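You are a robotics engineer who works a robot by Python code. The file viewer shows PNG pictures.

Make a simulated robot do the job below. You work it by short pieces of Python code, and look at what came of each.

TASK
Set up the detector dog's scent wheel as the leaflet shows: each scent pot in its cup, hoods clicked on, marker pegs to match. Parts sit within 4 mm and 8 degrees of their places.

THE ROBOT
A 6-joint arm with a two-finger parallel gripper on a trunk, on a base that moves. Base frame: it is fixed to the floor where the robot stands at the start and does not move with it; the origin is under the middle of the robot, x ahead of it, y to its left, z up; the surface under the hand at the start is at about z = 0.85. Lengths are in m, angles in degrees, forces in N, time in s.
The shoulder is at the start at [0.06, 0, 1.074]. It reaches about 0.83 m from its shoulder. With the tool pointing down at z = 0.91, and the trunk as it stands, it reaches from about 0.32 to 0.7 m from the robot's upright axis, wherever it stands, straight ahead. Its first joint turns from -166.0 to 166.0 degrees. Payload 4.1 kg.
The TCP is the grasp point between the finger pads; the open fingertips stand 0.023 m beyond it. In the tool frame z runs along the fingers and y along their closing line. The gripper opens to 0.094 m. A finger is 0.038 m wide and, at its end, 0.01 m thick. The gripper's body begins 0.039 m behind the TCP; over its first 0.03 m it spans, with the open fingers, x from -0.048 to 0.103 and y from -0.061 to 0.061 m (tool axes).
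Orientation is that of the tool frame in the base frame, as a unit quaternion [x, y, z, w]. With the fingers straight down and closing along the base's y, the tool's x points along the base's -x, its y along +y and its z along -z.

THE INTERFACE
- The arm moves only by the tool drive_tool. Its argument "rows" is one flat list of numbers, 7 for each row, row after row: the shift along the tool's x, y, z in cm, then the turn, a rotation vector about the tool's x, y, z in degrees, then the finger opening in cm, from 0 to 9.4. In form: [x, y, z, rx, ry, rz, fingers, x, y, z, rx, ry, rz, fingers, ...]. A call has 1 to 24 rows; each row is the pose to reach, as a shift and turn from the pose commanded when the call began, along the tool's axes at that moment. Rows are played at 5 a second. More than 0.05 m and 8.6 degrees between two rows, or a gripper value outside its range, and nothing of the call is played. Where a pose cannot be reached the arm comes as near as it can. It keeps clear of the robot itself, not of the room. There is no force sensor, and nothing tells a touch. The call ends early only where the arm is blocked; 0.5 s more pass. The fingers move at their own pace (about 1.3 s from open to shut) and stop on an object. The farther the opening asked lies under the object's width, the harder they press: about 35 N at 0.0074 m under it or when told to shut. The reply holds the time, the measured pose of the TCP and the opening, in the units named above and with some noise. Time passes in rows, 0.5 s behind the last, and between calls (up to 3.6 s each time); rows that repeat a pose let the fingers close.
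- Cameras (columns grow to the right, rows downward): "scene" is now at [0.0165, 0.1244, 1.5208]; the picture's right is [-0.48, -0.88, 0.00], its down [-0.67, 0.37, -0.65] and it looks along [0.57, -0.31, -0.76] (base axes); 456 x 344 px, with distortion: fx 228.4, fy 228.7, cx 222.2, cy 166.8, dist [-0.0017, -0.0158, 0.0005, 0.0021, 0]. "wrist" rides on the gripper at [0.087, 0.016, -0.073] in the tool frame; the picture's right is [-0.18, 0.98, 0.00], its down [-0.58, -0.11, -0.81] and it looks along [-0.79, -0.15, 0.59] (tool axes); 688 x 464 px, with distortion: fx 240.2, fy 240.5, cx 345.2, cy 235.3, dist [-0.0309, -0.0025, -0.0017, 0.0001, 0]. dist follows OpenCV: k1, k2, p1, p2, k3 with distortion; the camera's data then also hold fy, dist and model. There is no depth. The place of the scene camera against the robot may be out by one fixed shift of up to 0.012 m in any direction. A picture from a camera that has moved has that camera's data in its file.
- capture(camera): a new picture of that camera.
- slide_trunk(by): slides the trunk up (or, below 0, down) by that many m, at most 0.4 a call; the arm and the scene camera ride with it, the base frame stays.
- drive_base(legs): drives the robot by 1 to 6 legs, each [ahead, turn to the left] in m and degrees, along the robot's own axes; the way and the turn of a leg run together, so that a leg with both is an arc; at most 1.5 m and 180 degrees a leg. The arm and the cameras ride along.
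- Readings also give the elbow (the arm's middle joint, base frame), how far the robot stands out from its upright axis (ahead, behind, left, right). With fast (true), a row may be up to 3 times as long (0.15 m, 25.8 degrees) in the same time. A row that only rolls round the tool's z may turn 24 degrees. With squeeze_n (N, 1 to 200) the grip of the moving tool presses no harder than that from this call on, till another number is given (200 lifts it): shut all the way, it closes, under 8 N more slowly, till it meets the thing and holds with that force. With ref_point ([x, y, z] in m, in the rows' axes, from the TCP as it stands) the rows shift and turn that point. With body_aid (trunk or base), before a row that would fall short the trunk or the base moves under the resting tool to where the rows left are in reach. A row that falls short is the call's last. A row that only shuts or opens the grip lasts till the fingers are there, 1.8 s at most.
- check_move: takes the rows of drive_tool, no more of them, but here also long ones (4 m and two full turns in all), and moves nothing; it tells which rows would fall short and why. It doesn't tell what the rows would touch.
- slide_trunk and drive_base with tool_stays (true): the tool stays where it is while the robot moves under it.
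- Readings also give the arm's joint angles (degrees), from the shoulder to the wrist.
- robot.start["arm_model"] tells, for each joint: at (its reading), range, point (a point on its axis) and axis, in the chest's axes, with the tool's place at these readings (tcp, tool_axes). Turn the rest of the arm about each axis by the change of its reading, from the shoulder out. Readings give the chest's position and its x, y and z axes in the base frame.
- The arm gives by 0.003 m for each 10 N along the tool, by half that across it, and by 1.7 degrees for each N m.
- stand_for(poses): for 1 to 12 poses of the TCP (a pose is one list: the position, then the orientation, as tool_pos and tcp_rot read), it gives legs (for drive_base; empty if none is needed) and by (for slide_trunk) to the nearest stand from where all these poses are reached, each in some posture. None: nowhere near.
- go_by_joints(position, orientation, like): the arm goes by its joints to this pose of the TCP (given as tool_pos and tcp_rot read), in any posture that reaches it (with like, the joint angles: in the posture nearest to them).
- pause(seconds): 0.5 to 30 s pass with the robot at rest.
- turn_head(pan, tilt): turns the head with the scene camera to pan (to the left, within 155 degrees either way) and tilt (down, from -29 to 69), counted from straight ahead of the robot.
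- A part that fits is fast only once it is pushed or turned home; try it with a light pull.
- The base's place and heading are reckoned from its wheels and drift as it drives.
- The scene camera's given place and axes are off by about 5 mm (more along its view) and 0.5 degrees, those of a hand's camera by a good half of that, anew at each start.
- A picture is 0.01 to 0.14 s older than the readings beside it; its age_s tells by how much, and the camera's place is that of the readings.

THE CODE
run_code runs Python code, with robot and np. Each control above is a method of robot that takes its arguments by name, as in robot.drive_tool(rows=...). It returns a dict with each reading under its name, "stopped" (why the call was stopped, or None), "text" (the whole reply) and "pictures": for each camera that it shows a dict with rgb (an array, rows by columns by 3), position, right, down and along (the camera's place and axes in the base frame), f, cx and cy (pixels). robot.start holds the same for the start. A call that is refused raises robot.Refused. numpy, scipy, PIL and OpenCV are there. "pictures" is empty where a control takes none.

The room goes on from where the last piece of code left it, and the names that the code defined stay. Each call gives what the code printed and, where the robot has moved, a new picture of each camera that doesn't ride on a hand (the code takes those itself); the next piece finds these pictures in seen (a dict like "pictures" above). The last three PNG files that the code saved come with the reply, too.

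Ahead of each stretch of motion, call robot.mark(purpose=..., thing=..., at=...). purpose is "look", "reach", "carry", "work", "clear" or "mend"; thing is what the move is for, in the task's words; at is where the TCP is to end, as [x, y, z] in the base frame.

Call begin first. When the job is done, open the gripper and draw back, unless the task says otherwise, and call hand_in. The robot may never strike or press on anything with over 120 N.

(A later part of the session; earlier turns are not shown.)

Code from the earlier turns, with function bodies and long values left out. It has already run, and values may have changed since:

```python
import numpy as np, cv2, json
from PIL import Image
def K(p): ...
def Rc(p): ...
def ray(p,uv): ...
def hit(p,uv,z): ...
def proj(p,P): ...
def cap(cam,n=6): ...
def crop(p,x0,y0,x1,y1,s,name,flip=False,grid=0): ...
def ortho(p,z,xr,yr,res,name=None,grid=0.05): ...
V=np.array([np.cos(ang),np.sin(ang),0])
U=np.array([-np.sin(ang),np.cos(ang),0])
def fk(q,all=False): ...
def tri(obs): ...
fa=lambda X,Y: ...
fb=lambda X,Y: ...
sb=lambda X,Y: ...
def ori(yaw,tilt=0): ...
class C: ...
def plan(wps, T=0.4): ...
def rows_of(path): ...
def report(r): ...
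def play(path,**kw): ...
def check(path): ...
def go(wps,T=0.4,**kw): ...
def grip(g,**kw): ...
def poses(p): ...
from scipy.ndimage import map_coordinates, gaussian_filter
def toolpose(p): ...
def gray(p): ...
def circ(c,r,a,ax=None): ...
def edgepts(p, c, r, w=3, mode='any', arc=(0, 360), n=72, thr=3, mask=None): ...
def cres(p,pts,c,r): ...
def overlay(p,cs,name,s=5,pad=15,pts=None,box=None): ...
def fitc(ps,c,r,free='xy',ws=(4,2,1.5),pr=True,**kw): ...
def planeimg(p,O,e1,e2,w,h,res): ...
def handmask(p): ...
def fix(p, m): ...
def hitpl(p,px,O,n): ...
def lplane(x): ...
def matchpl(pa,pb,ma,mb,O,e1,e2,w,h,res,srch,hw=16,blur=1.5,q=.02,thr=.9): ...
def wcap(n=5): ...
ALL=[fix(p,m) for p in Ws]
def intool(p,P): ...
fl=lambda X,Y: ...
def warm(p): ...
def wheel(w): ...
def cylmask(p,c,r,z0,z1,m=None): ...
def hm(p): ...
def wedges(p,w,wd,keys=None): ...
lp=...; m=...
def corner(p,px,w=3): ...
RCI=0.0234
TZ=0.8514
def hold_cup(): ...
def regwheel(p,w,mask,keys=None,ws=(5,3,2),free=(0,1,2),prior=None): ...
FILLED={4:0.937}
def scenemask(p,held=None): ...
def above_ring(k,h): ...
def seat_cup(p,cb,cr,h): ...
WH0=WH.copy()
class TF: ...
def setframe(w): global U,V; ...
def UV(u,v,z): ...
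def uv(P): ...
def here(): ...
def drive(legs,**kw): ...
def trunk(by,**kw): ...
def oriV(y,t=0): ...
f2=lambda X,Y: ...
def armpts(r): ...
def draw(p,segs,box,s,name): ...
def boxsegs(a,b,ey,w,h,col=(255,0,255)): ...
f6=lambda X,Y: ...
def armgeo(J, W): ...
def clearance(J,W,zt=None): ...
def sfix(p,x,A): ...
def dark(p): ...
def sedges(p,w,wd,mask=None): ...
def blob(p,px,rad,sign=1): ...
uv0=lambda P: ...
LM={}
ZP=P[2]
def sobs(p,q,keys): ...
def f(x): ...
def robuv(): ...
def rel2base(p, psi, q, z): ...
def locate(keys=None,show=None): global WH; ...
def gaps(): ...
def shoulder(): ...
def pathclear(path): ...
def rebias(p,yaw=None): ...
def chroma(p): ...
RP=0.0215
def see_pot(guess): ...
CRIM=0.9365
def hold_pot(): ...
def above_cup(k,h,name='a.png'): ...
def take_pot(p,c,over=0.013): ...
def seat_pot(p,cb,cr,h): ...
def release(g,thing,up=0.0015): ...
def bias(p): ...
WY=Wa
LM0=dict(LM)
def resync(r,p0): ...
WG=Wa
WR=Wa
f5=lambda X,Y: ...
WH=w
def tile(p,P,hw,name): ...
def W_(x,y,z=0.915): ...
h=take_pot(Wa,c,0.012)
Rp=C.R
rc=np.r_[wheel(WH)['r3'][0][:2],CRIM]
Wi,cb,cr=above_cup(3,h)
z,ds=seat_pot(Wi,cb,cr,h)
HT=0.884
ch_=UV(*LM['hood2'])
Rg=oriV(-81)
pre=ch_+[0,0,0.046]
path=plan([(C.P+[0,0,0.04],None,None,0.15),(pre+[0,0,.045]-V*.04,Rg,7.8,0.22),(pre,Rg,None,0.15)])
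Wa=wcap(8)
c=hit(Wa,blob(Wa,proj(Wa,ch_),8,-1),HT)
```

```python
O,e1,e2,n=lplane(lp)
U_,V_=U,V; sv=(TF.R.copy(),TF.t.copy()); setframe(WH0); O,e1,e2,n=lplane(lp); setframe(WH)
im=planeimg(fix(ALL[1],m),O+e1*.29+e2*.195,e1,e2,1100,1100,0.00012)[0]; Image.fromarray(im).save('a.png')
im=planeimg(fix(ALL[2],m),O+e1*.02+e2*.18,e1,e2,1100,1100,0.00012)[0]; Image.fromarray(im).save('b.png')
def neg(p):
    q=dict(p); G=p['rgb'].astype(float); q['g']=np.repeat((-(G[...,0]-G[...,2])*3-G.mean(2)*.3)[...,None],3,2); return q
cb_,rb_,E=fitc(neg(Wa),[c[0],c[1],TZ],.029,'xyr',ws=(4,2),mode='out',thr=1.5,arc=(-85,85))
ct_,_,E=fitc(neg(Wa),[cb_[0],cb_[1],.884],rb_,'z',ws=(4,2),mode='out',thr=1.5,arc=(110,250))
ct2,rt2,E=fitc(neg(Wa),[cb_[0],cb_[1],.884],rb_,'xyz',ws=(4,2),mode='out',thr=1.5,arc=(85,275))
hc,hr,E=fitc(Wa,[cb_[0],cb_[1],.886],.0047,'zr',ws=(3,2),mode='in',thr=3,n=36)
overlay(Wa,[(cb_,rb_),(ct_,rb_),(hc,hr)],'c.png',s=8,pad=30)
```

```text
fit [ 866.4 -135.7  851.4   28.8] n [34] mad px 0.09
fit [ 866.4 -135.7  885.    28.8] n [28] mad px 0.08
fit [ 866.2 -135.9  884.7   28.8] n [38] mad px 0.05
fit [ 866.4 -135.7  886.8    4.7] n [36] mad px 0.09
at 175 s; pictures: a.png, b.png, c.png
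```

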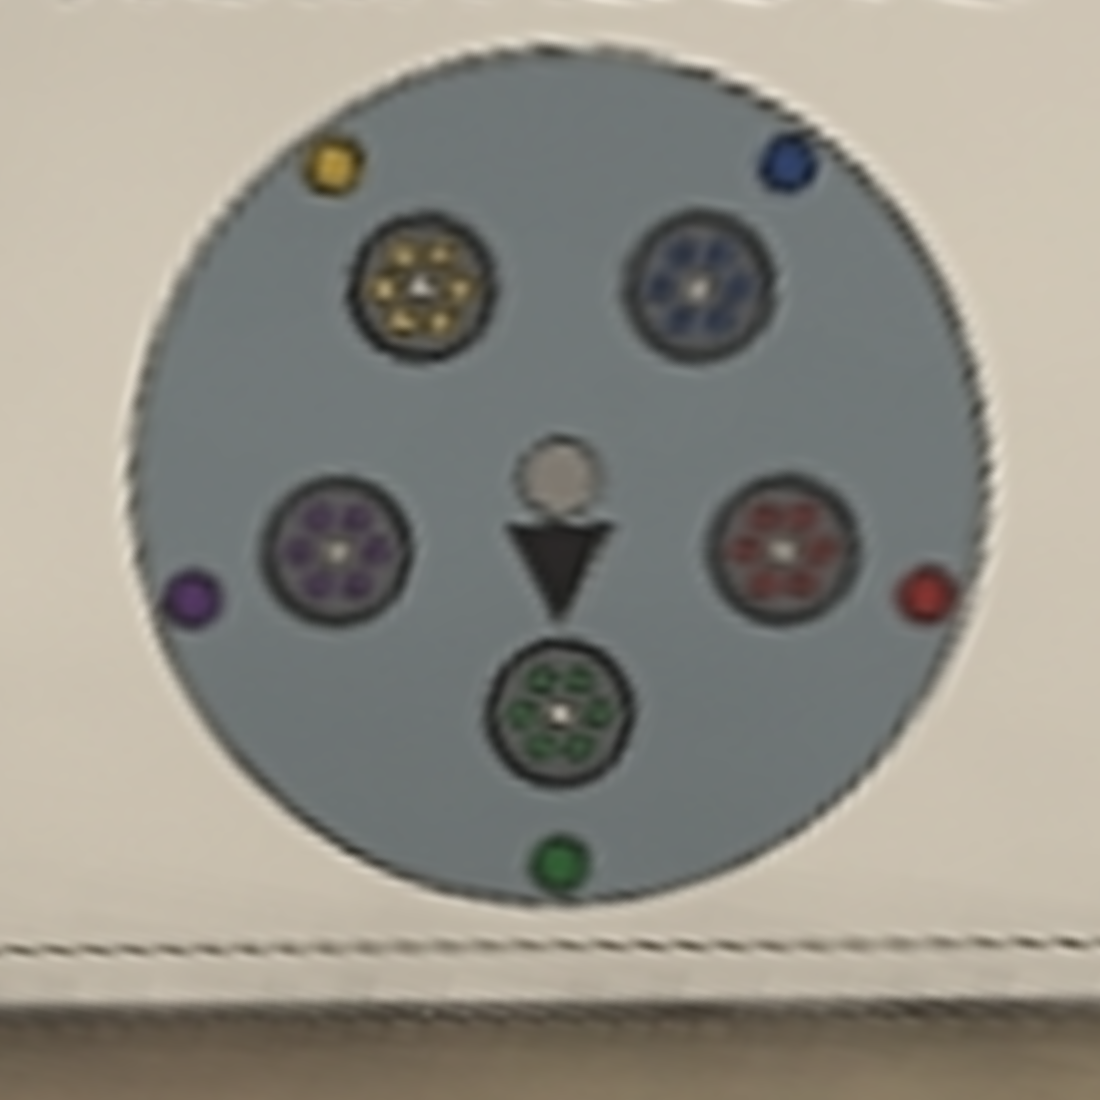

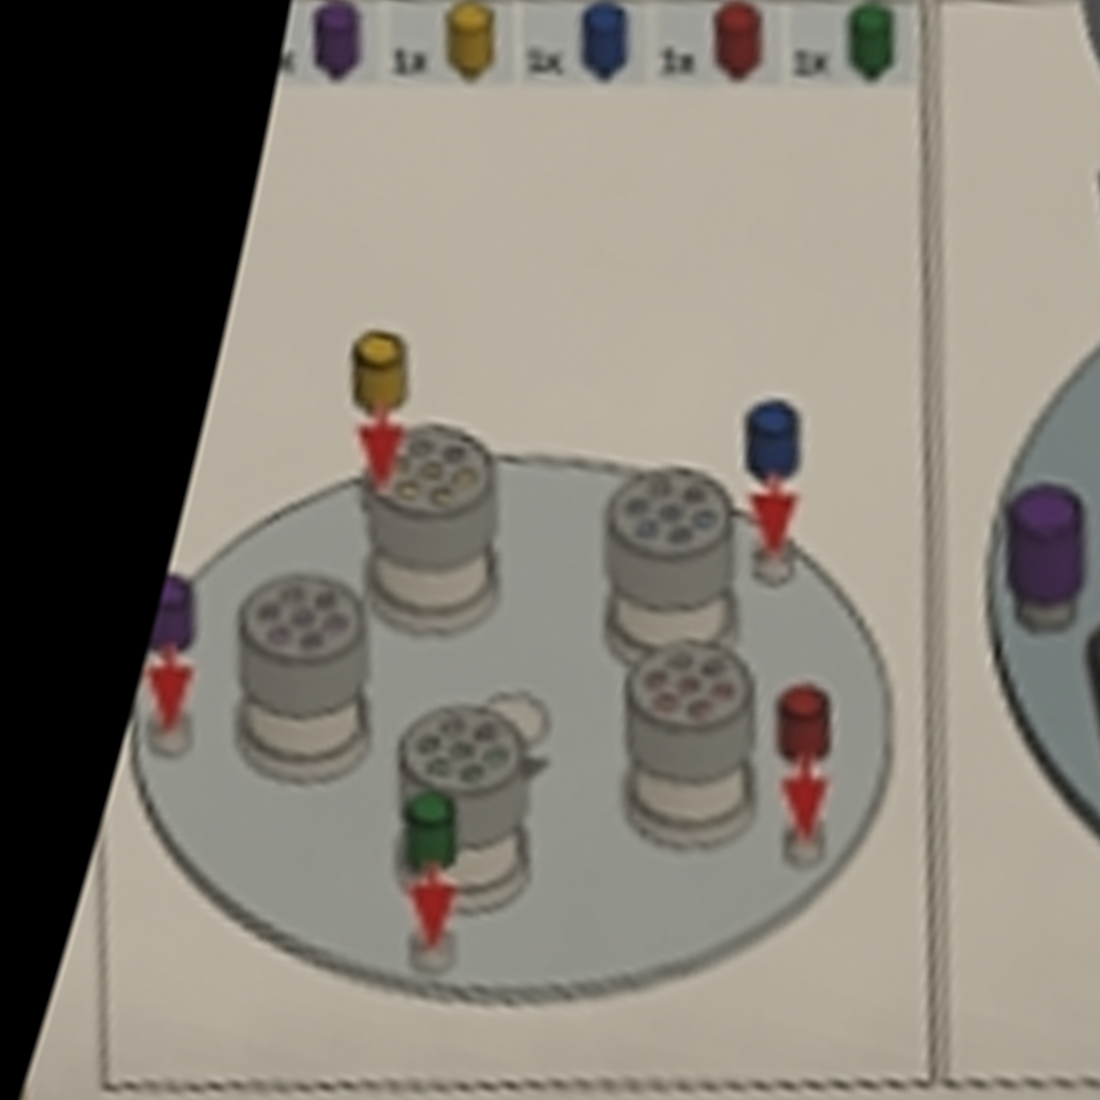

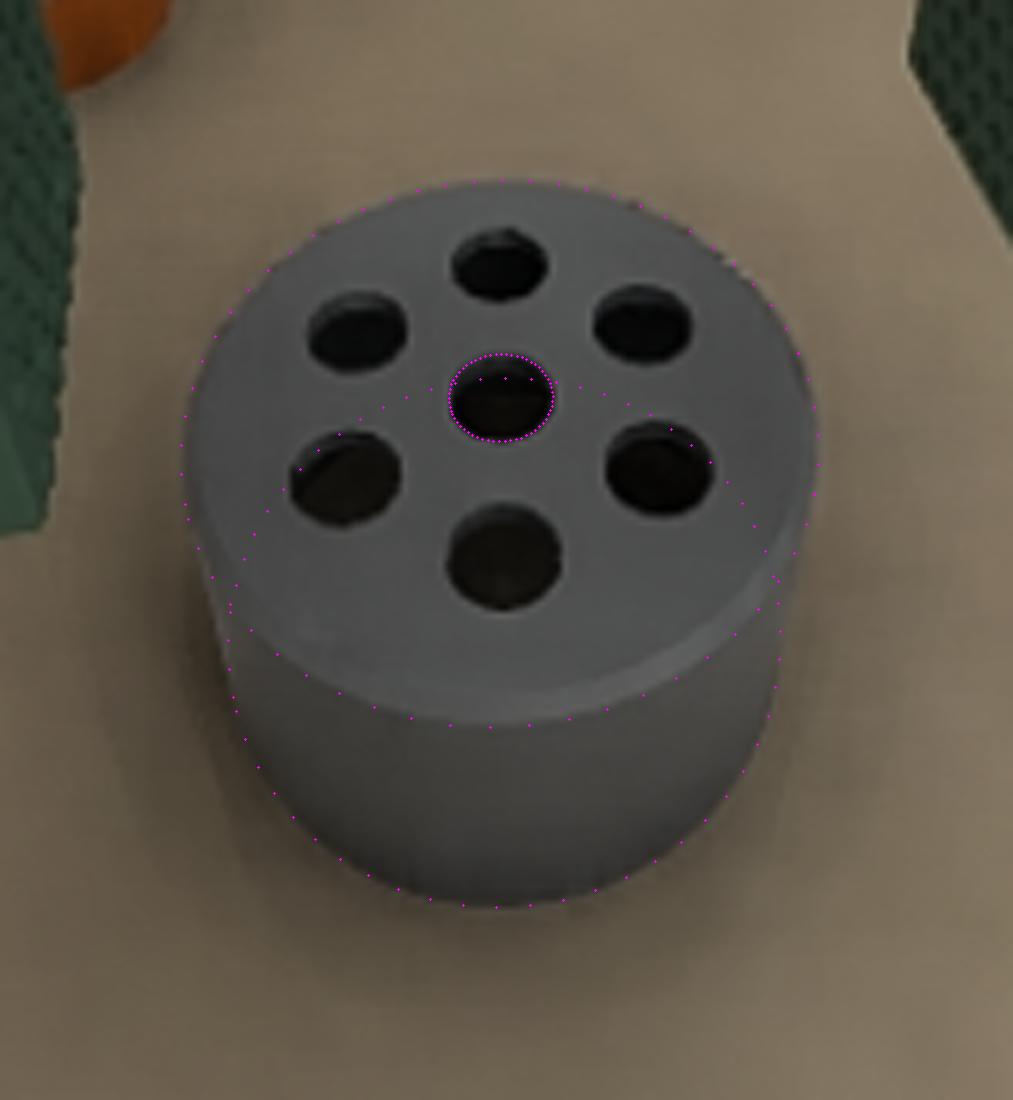

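```python
HT=0.8868; RH=0.0288
def holes(p,c):
    # angle of the hole pattern (deg, base frame, mod 60) and centre, hood top at c
    best=max((-np.sum([map_coordinates(p['rgb'].mean(2),proj(p,circ(c,.0152,np.radians(a+60*np.arange(6))))[:,::-1].T,order=1)]),a) for a in np.arange(0,60,1.))[1]
    cs=[]
    for P in circ(c,.0152,np.radians(best+60*np.arange(6))):
        try: cs.append(fitc(p,P,.0047,'xy',ws=(3,2),mode='in',thr=2,n=24,pr=False)[0])
        except Exception: cs.append(P)
    cs=np.array(cs); cc=cs.mean(0); d=cs-cc
    return np.degrees(np.angle(np.exp(6j*np.arctan2(d[:,1],d[:,0])).sum()))/6,cc,np.linalg.norm(d,axis=1).mean()
def see_hood(guess,p=None):
    p=p or wcap(6); mk=hm(p); g=np.r_[guess[:2],HT-.002]
    ct,_,E=fitc(neg(p),g,RH,'xy',ws=(12,6,3),mode='out',thr=1.5,arc=(85,275),mask=mk,pr=False)
    ct,_,E=fitc(neg(p),ct,RH,'xyz',ws=(3,2),mode='out',thr=1.5,arc=(80,280),mask=mk)
    a,cc,rr=holes(p,np.r_[ct[:2],ct[2]+.002]); print('holes',round(a,1),((cc-ct)*1000).round(1),round(rr*1000,1),'uv',uv(cc))
    overlay(p,[(ct,RH),(cc,.0047),(cc-[0,0,HT-TZ],RH)],'a.png',box=(100,0,600,300))
    return p,cc,a
def wrap60(x): return (x+30)%60-30
def yawof(R): return np.degrees(np.arctan2(-R[1,0],-R[0,0]))
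def take_hood(p,c,a,over=0.022):
    tgt=np.array([c[0],c[1],c[2]-over+0.023/abs(C.R[2,2])])-bias(p)
    go([(tgt,None,None,0.06)]); grip(0,squeeze_n=200)
    q=wcap(5); cb,_,E=fitc(neg(q),[c[0],c[1],c[2]-(HT-TZ)],RH,'xy',ws=(6,3,2),mode='out',thr=1.5,arc=(-60,60)); h=intool(q,cb)
    a2,cc,rr=holes(q,cb+[0,0,HT-TZ]); print('held',(h*1000).round(1),'top',(intool(q,cc)*1000).round(1),round(a2,1),round(rr*1000,2))
    return h,a2-yawof(C.R)
def hood_yaw(arel,want):
    # base yaw near `want` (relative to V) that puts a row of holes along U
    y=TF.yaw+want; return y-wrap60(y+arel-(TF.yaw+90))
Wa,c,a=see_hood(c,Wa)
h,arel=take_hood(Wa,c,a)
Rp=ori(hood_yaw(arel,-85)); print(hood_yaw(arel,-85)-TF.yaw)
rc=np.r_[wheel(WH)['r4'][0][:2],0.9535]; pre=rc+[0,0,0.008]-Rp@h+[0,0,.001]
path=plan([(C.P+[0,0,.075],None,None,0.15),(UV(0.18,0.80,1.018),None,None,0.2),(pre+[0,0,0.022]+V*.03,Rp,None,0.22),(pre+[0,0,0.012],Rp,None,0.12),(pre,Rp,None,0.06)])
print(len(path),check(path)); print([uv(p[0]).round(3).tolist() for p in path])
robot.mark(purpose='carry',thing='hood',at=(pre-[0,0,.035]).tolist())
play(path)
Wi=wcap(6)
cb,_,E=fitc(neg(Wi),Wi['Pt']+Wi['Rt']@h,RH,'xy',ws=(3,2),mode='any',thr=1.5,arc=(-60,60)); print((intool(Wi,cb)-h)*1000)
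overlay(Wi,[(cb,RH),(np.r_[rc[:2],CRIM],.0255),(np.r_[rc[:2],.8991],.0306)],'b.png',box=(240,50,470,260),s=6)
```

```text
fit [ 866.2 -136.   884.6   28.8] n [40] mad px 0.09
holes 9.1 [0.1 0.3 2. ] 15.7 uv [0.1932 0.8646 0.8866]
t 177.0 stop None cmd [ 0.8679 -0.1365  0.8905] err mm [-0.1  0.7 -1.3] rot [ 0.02  0.16 -0.2 ] open 0.0776 q [27.8, 65.6, 0.0, 64.2, -0.2, 50.4, 57.6] chest [0.3998, 0.2928, 1.1586]
t 178.4 stop None cmd [ 0.8679 -0.1365  0.8905] err mm [-0.2  0.7 -1. ] rot [ 0.02  0.16 -0.2 ] open 0.0572 q [27.8, 65.5, 0.0, 64.2, -0.2, 50.4, 57.6] chest [0.3997, 0.2928, 1.1586]
tool-cmd mm [-2.1 -0.7 -0.5] rot [ 0.06  0.1  -0.33]
fit [ 865.2 -136.3  851.2   28.8] n [24] mad px 0.27
held [ 0.6 -0.7 38.8] top [ 0.3 -0.7  3.4] 6.2 15.87
-78.52128593077123
14 every row is in reach
[[0.193, 0.866, 0.898], [0.193, 0.866, 0.92], [0.193, 0.864, 0.95], [0.19, 0.849, 0.977], [0.184, 0.82, 1.001], [0.176, 0.784, 1.016], [0.168, 0.743, 1.019], [0.158, 0.7, 1.02], [0.149, 0.657, 1.022], [0.14, 0.615, 1.022], [0.134, 0.581, 1.02], [0.133, 0.562, 1.012], [0.133, 0.556, 1.004], [0.133, 0.556, 1.001]]
t 181.7 stop None cmd [ 0.557  -0.0796  1.0013] err mm [-1.9  1.5  1. ] rot [ 0.18  0.15 -0.24] open 0.0571 q [57.2, 21.2, 0.0, 124.4, -0.1, 34.5, 25.8] chest [0.3997, 0.2929, 1.1586]
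tool-cmd mm [-2.4  1.7  0.1] rot [ 0.08 -0.03 -0.4 ]
fit [553.9 -77.1 962.6  28.8] n [23] mad px 0.11
[-0.05721391 -0.12619562 -0.000125  ]
at 182 s; pictures: scene, a.png, b.png
```

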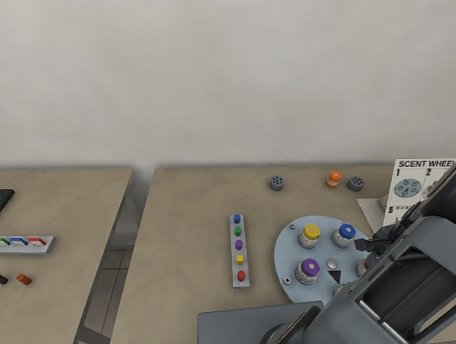

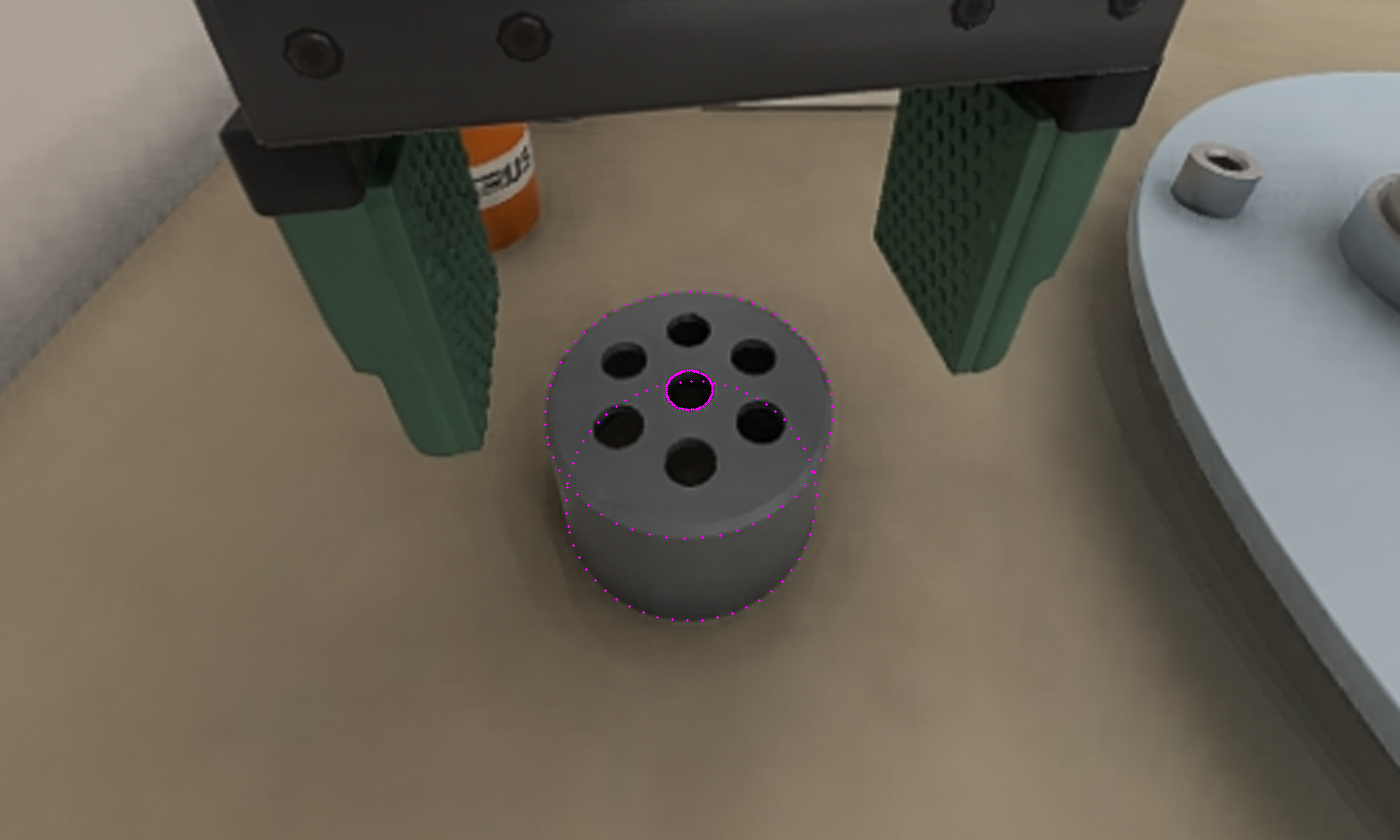

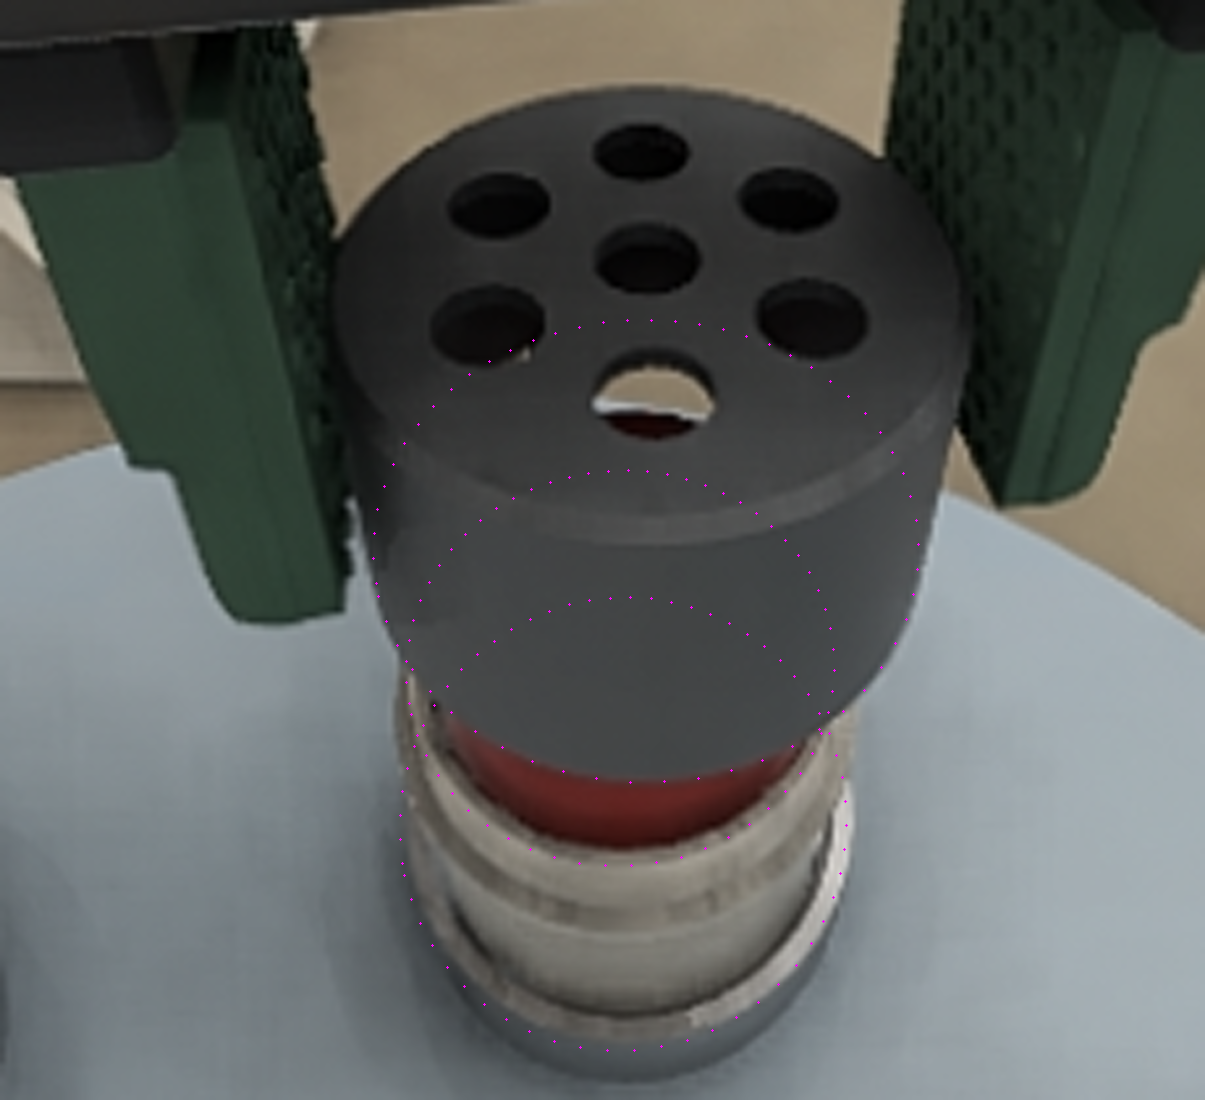

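```python
def over_hood(k,h,p=None,name='b.png'):
    p=p or wcap(6); c0=p['Pt']+p['Rt']@h
    cb,_,E=fitc(neg(p),c0,RH,'xy',ws=(3,2),mode='any',thr=1.5,arc=(-55,55),pr=False)
    rc=wheel(WH)['r%d'%k][0]; mk=cylmask(p,cb,RH,cb[2],cb[2]+.036,hm(p))
    cg,_,E=fitc(warm(p),rc,.0306,'xy',ws=(6,3,2),mode='out',thr=3,arc=(-62,62))
    cr=np.r_[cg[:2],CRIM]
    if cb[2]>0.953: cr,_,E=fitc(p,cr,RCI,'xy',ws=(4,2),mode='in',thr=3,arc=(-58,58))
    print('in hand',((cb-c0)*1000).round(1),'hood-rim',((cb-cr)*1000).round(1),'hood-ring',((cb-cg)*1000).round(1),'ring-model',((cg-rc)*1000).round(1))
    overlay(p,[(cb,RH),(cr,RCI),(cg,.0306)],name,box=(240,50,470,260),s=6)
    return p,cb,cr,cg
Wi,cb,cr,cg=over_hood(4,h,Wi)
d=((cr+cg)/2-cb)*[1,1,0]; print(d)
go([(C.P+d+[0,0,-.008],None,None,0.04),(C.P+d+[0,0,0.941-cb[2]],None,None,0.04)],T=0.3)
Wj,cb,cr,cg=over_hood(4,h,name='a.png')
```

```text
fit [555.3 -79.2 899.1  30.6] n [25] mad px 0.1
fit [556.  -78.  936.5  23.4] n [21] mad px 0.15
in hand [-0.1 -0.1  0. ] hood-rim [-2.1  0.9 26.1] hood-ring [-1.4  2.2 63.5] ring-model [-1.1 -0.4  0. ]
[ 0.00174135 -0.0015605  -0.        ]
t 183.1 stop None cmd [ 0.5587 -0.0811  0.9797] err mm [-0.5  1.3  0.2] rot [ 0.25  0.06 -0.24] open 0.0571 q [57.0, 24.8, 0.0, 124.2, -0.1, 31.2, 26.0] chest [0.3996, 0.2929, 1.1586]
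tool-cmd mm [-1.6  0.9 -0. ] rot [ 0.19 -0.09 -0.41]
fit [556.  -80.3 899.1  30.6] n [25] mad px 0.09
in hand [-0.1 -0.1  0. ] hood-rim [0.4 0.8 4.3] hood-ring [ 0.4  0.8 41.7] ring-model [-0.3 -1.5  0. ]
at 183 s; pictures: scene, b.png, a.png
```

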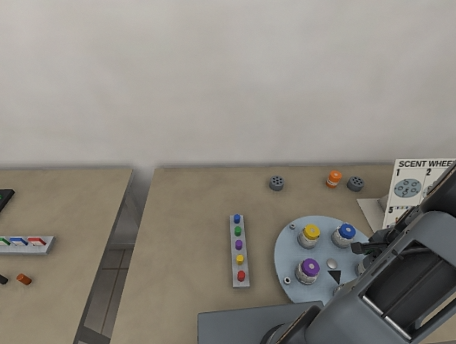

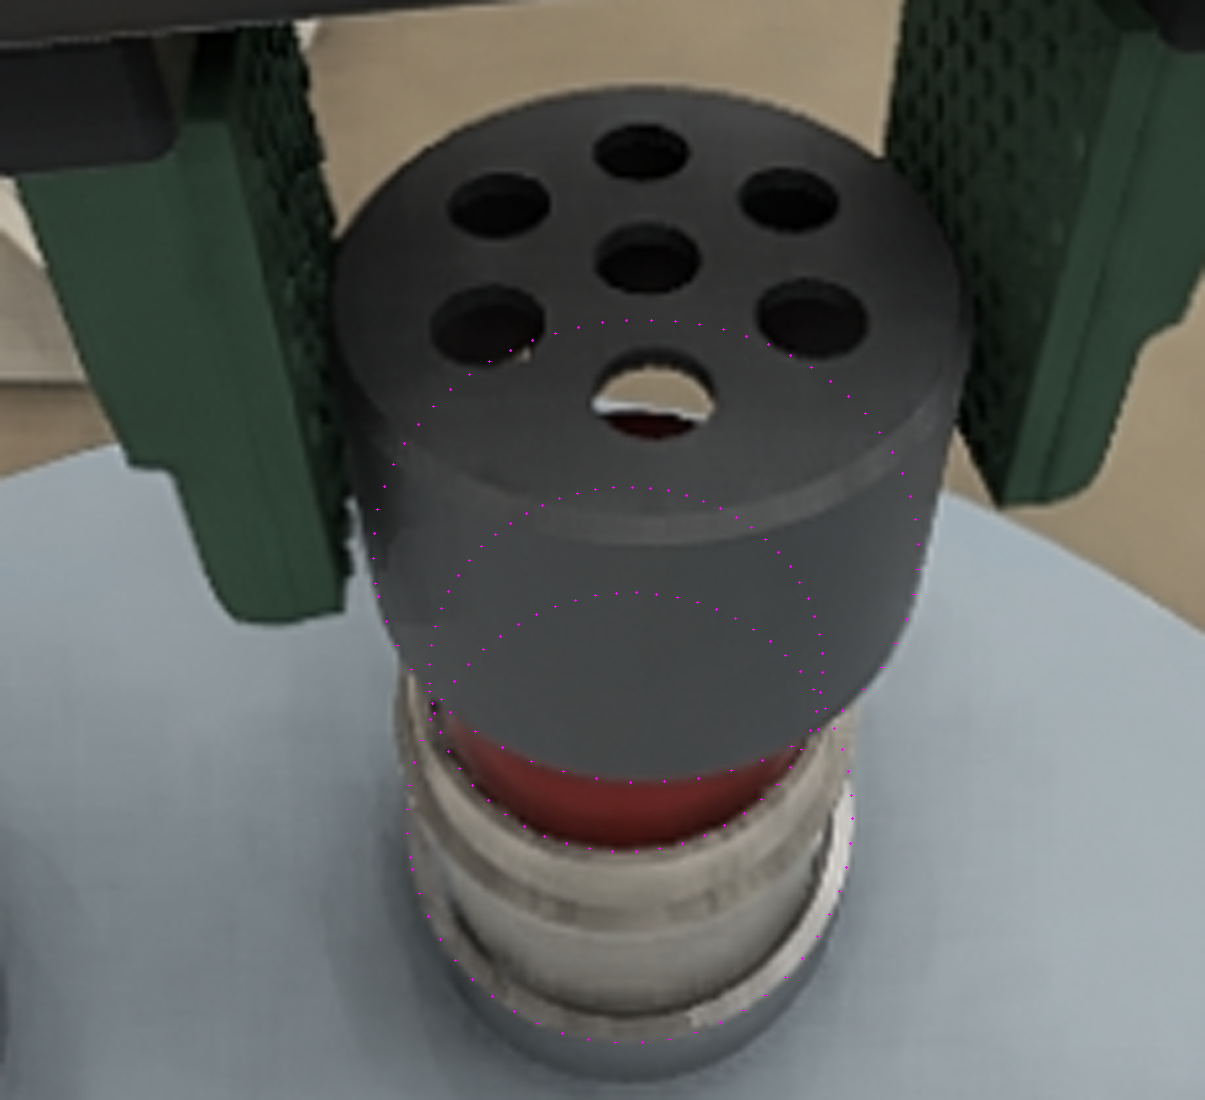

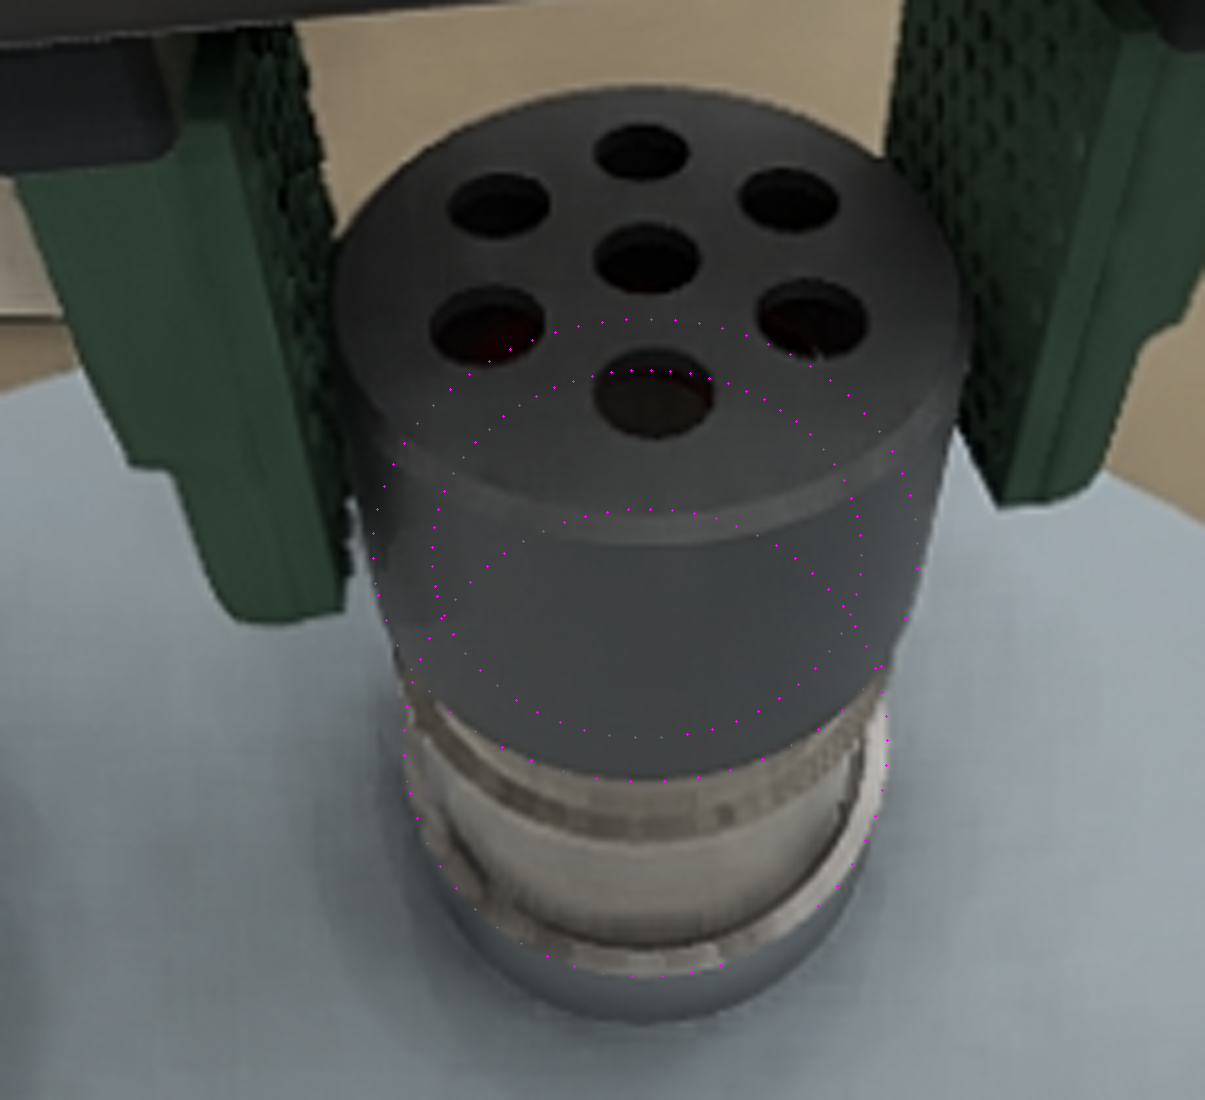

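```python
def hood_state(h,name='a.png',k=None):
    q=wcap(6); c0=q['Pt']+q['Rt']@h
    a2,cc,rr=holes(q,c0+[0,0,HT-TZ])
    print('foot z',round(c0[2],4),'cmd foot z',round((C.P+C.R@h)[2],4),'top in hand',(intool(q,cc)*1000).round(1),'pitch',round(rr*1000,2))
    crop(q,240,50,470,260,5,name,flip=True); return q
robot.mark(purpose='work',thing='hood, clicked on',at=(C.P-[0,0,.015]).tolist())
go([(C.P+[0,0,-0.0165],None,None,0.025)],T=0.3)
Wk=hood_state(h)
```

```text
t 184.4 stop None cmd [ 0.5587 -0.0811  0.9632] err mm [-0.9  1.4  4.2] rot [ 0.18  0.15 -0.24] open 0.0571 q [56.9, 26.9, 0.0, 124.0, -0.2, 29.2, 26.1] chest [0.3994, 0.2934, 1.1582]
tool-cmd mm [-3.1  2.7  3. ] rot [ 0.14  0.06 -0.53]
foot z 0.9274 cmd foot z 0.9244 top in hand [-0.1 -1.   3.4] pitch 15.75
at 184 s; pictures: scene, a.png
```

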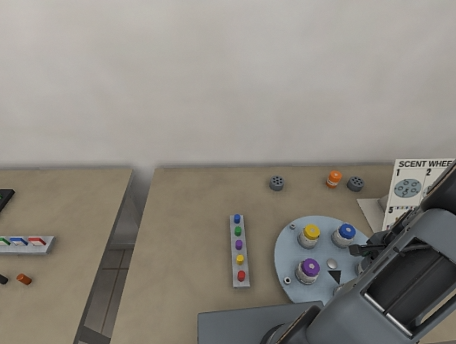

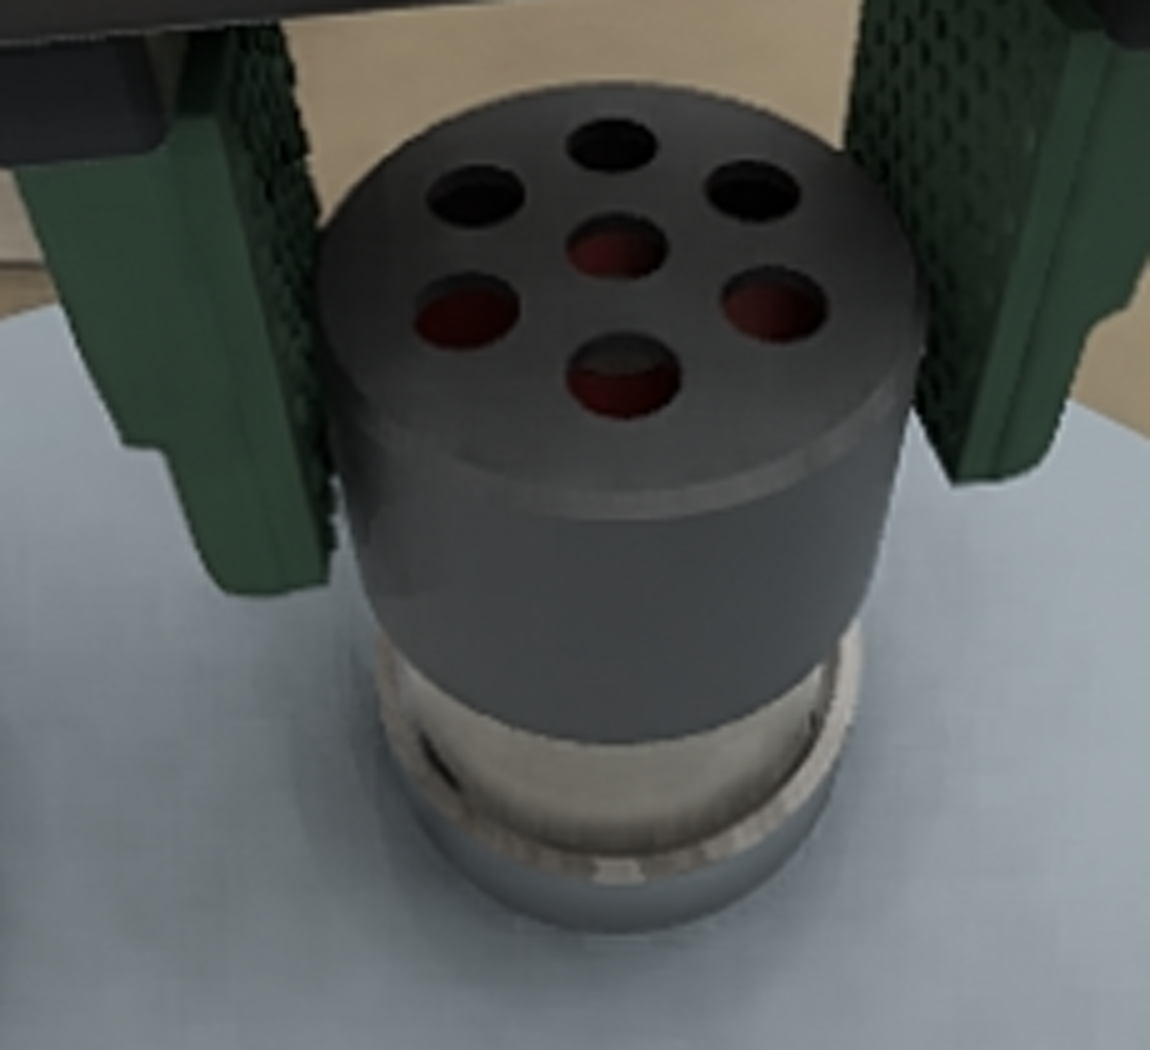

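```python
def prof(p,name=None):
    # image rows of the hood's foot, cup/ring junction and ring edges along the centre line
    G=p['rgb'].astype(float); col=G[60:150,343:351].mean(1).mean(1); d=np.gradient(gaussian_filter(col,.5)); out=[]
    for i in range(1,len(d)-1):
        if abs(d[i])>4 and abs(d[i])>=abs(d[i-1]) and abs(d[i])>abs(d[i+1]):
            a,b,c=abs(d[i-1]),abs(d[i]),abs(d[i+1]); out.append((round(60+i+.5*(a-c)/(a-2*b+c),2),int(d[i])))
    print([(float(a),b) for a,b in out])
prof(Wk)
go([(C.P+[0,0,-0.005],None,None,0.02)],T=0.2)
Wl=hood_state(h); prof(Wl)
```

```text
[(72.67, -13), (82.69, 10), (87.9, -24), (91.23, 5), (94.9, 9), (110.31, -21)]
t 185.3 stop None cmd [ 0.5587 -0.0811  0.9582] err mm [-1.1  1.1  9.1] rot [ 0.25  0.06 -0.24] open 0.0571 q [57.0, 27.1, 0.0, 123.8, -0.1, 29.3, 26.0] chest [0.4, 0.2943, 1.159]
tool-cmd mm [-3.2  2.4  7.9] rot [ 0.16  0.02 -0.51]
foot z 0.9272 cmd foot z 0.9194 top in hand [ 0.3 -1.   3.4] pitch 15.86
[(72.31, -11), (82.38, 10), (87.65, -24), (94.63, 10), (110.32, -22)]
at 185 s; pictures: scene, a.png
```

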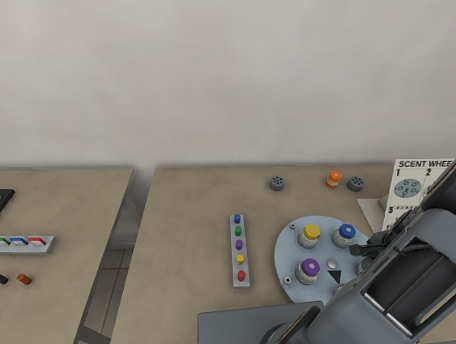

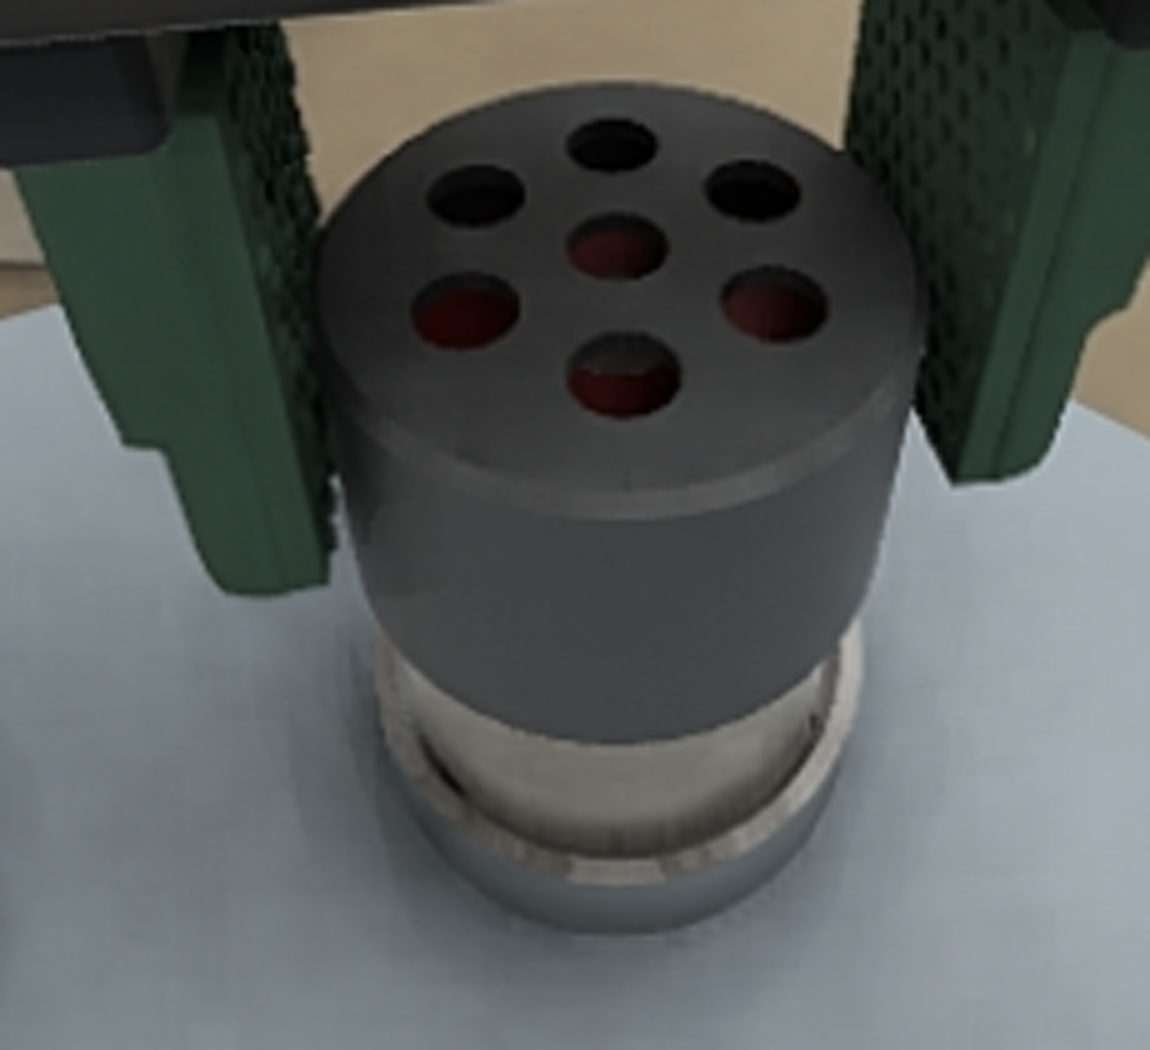

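```python
go([(C.P+[0,0,0.0125],None,None,0.03)],T=0.2)
Wm=hood_state(h); prof(Wm)
```

```text
t 186.4 stop None cmd [ 0.5587 -0.0811  0.9707] err mm [-0.9  1.5 -0.5] rot [ 0.26  0.22 -0.24] open 0.0571 q [56.9, 26.3, 0.0, 123.9, -0.3, 29.9, 26.3] chest [0.3998, 0.2925, 1.1572]
tool-cmd mm [-3.2  0.9 -1.9] rot [ 0.13  0.15 -0.43]
foot z 0.93 cmd foot z 0.9319 top in hand [ 0.1 -1.2  3.4] pitch 15.68
[(69.22, -9), (79.04, 10), (84.47, -21), (91.32, 11), (110.29, -23)]
at 186 s; pictures: scene, a.png
```

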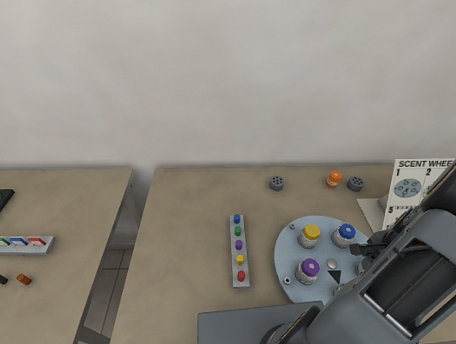

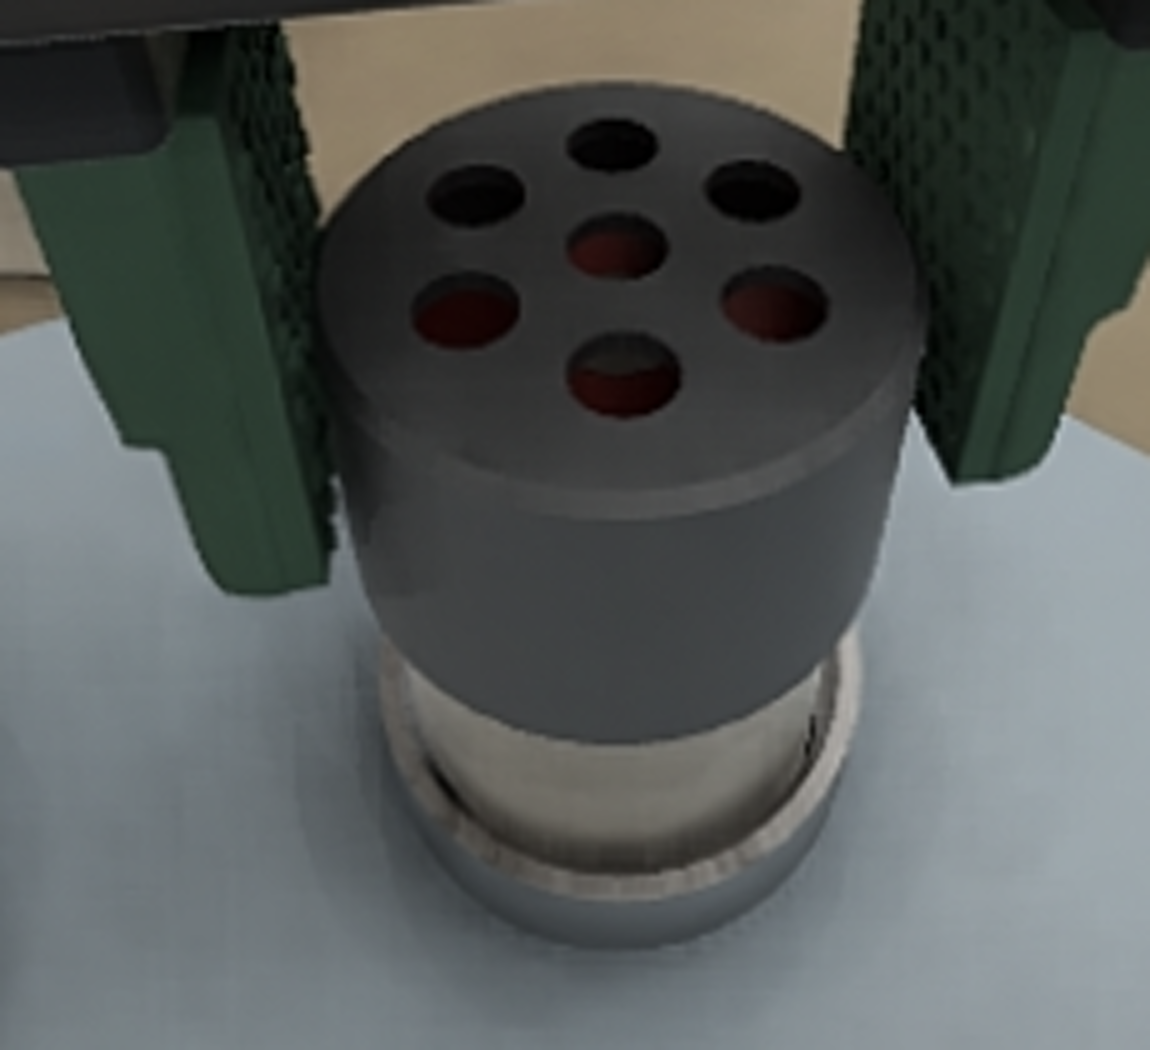

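```python
go([(C.P+[0,0,-0.0042],None,None,0.02)],T=0.2)
Wn=hood_state(h,'b.png'); prof(Wn)
FILLED[4]=0.963
robot.mark(purpose='clear',thing='hood',at=(C.P+[0,0,.05]).tolist())
grip(7.8)
Wo=wcap(4); prof(Wo); crop(Wo,240,50,470,260,5,'c.png',flip=True)
LM['hood1']=np.array([.331,.935,HT])
ch_=UV(*LM['hood1']); ch_[2]=HT; Rg=oriV(-81); pre=ch_+[0,0,0.044]
path=plan([(C.P+[0,0,0.048],None,None,0.15),(UV(0.27,0.80,1.005),Rg,None,0.23),(pre+[0,0,.025]-V*.02-U*.01,Rg,None,0.22),(pre,Rg,None,0.15)])
robot.mark(purpose='reach',thing='hood',at=ch_.tolist())
play(path)
Wa,c,a=see_hood(ch_)
```

```text
t 187.1 stop None cmd [ 0.5587 -0.0811  0.9665] err mm [-2.7  0.2  1.2] rot [ 0.18  0.15 -0.24] open 0.0571 q [56.9, 26.8, 0.0, 124.0, -0.2, 29.3, 26.2] chest [0.3998, 0.2926, 1.1574]
tool-cmd mm [-1.5  0.2  0.4] rot [ 0.12  0.1  -0.37]
foot z 0.928 cmd foot z 0.9277 top in hand [ 0.2 -1.   3.4] pitch 15.92
[(71.21, -10), (81.16, 12), (86.68, -25), (94.2, 10), (110.33, -22)]
t 187.9 stop None cmd [ 0.5587 -0.0811  0.9665] err mm [-2.5  0.   0.3] rot [ 0.18  0.15 -0.24] open 0.078 q [57.0, 27.0, 0.0, 123.9, -0.3, 29.2, 26.1] chest [0.3999, 0.2926, 1.1574]
tool-cmd mm [-2.4 -1.3 -1. ] rot [ 0.03  0.07 -0.48]
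[(70.06, -8), (80.39, 11), (85.65, -26), (88.04, 6), (93.3, 8), (108.19, -26)]
t 191.1 stop None cmd [ 0.982  -0.0329  0.9308] err mm [-2.2  0.7 -2. ] rot [ 0.02  0.16 -0.2 ] open 0.078 q [13.2, 66.2, 0.0, 55.0, 0.0, 58.9, 72.0] chest [0.4, 0.2925, 1.1574]
tool-cmd mm [-2.   0.3 -1.9] rot [ 0.17  0.03 -0.23]
fit [983.1 -31.8 885.7  28.8] n [40] mad px 0.08
holes -28.5 [0.1 0.1 2. ] 15.6 uv [0.3325 0.9357 0.8877]
at 191 s; pictures: scene, b.png, c.png, a.png
```

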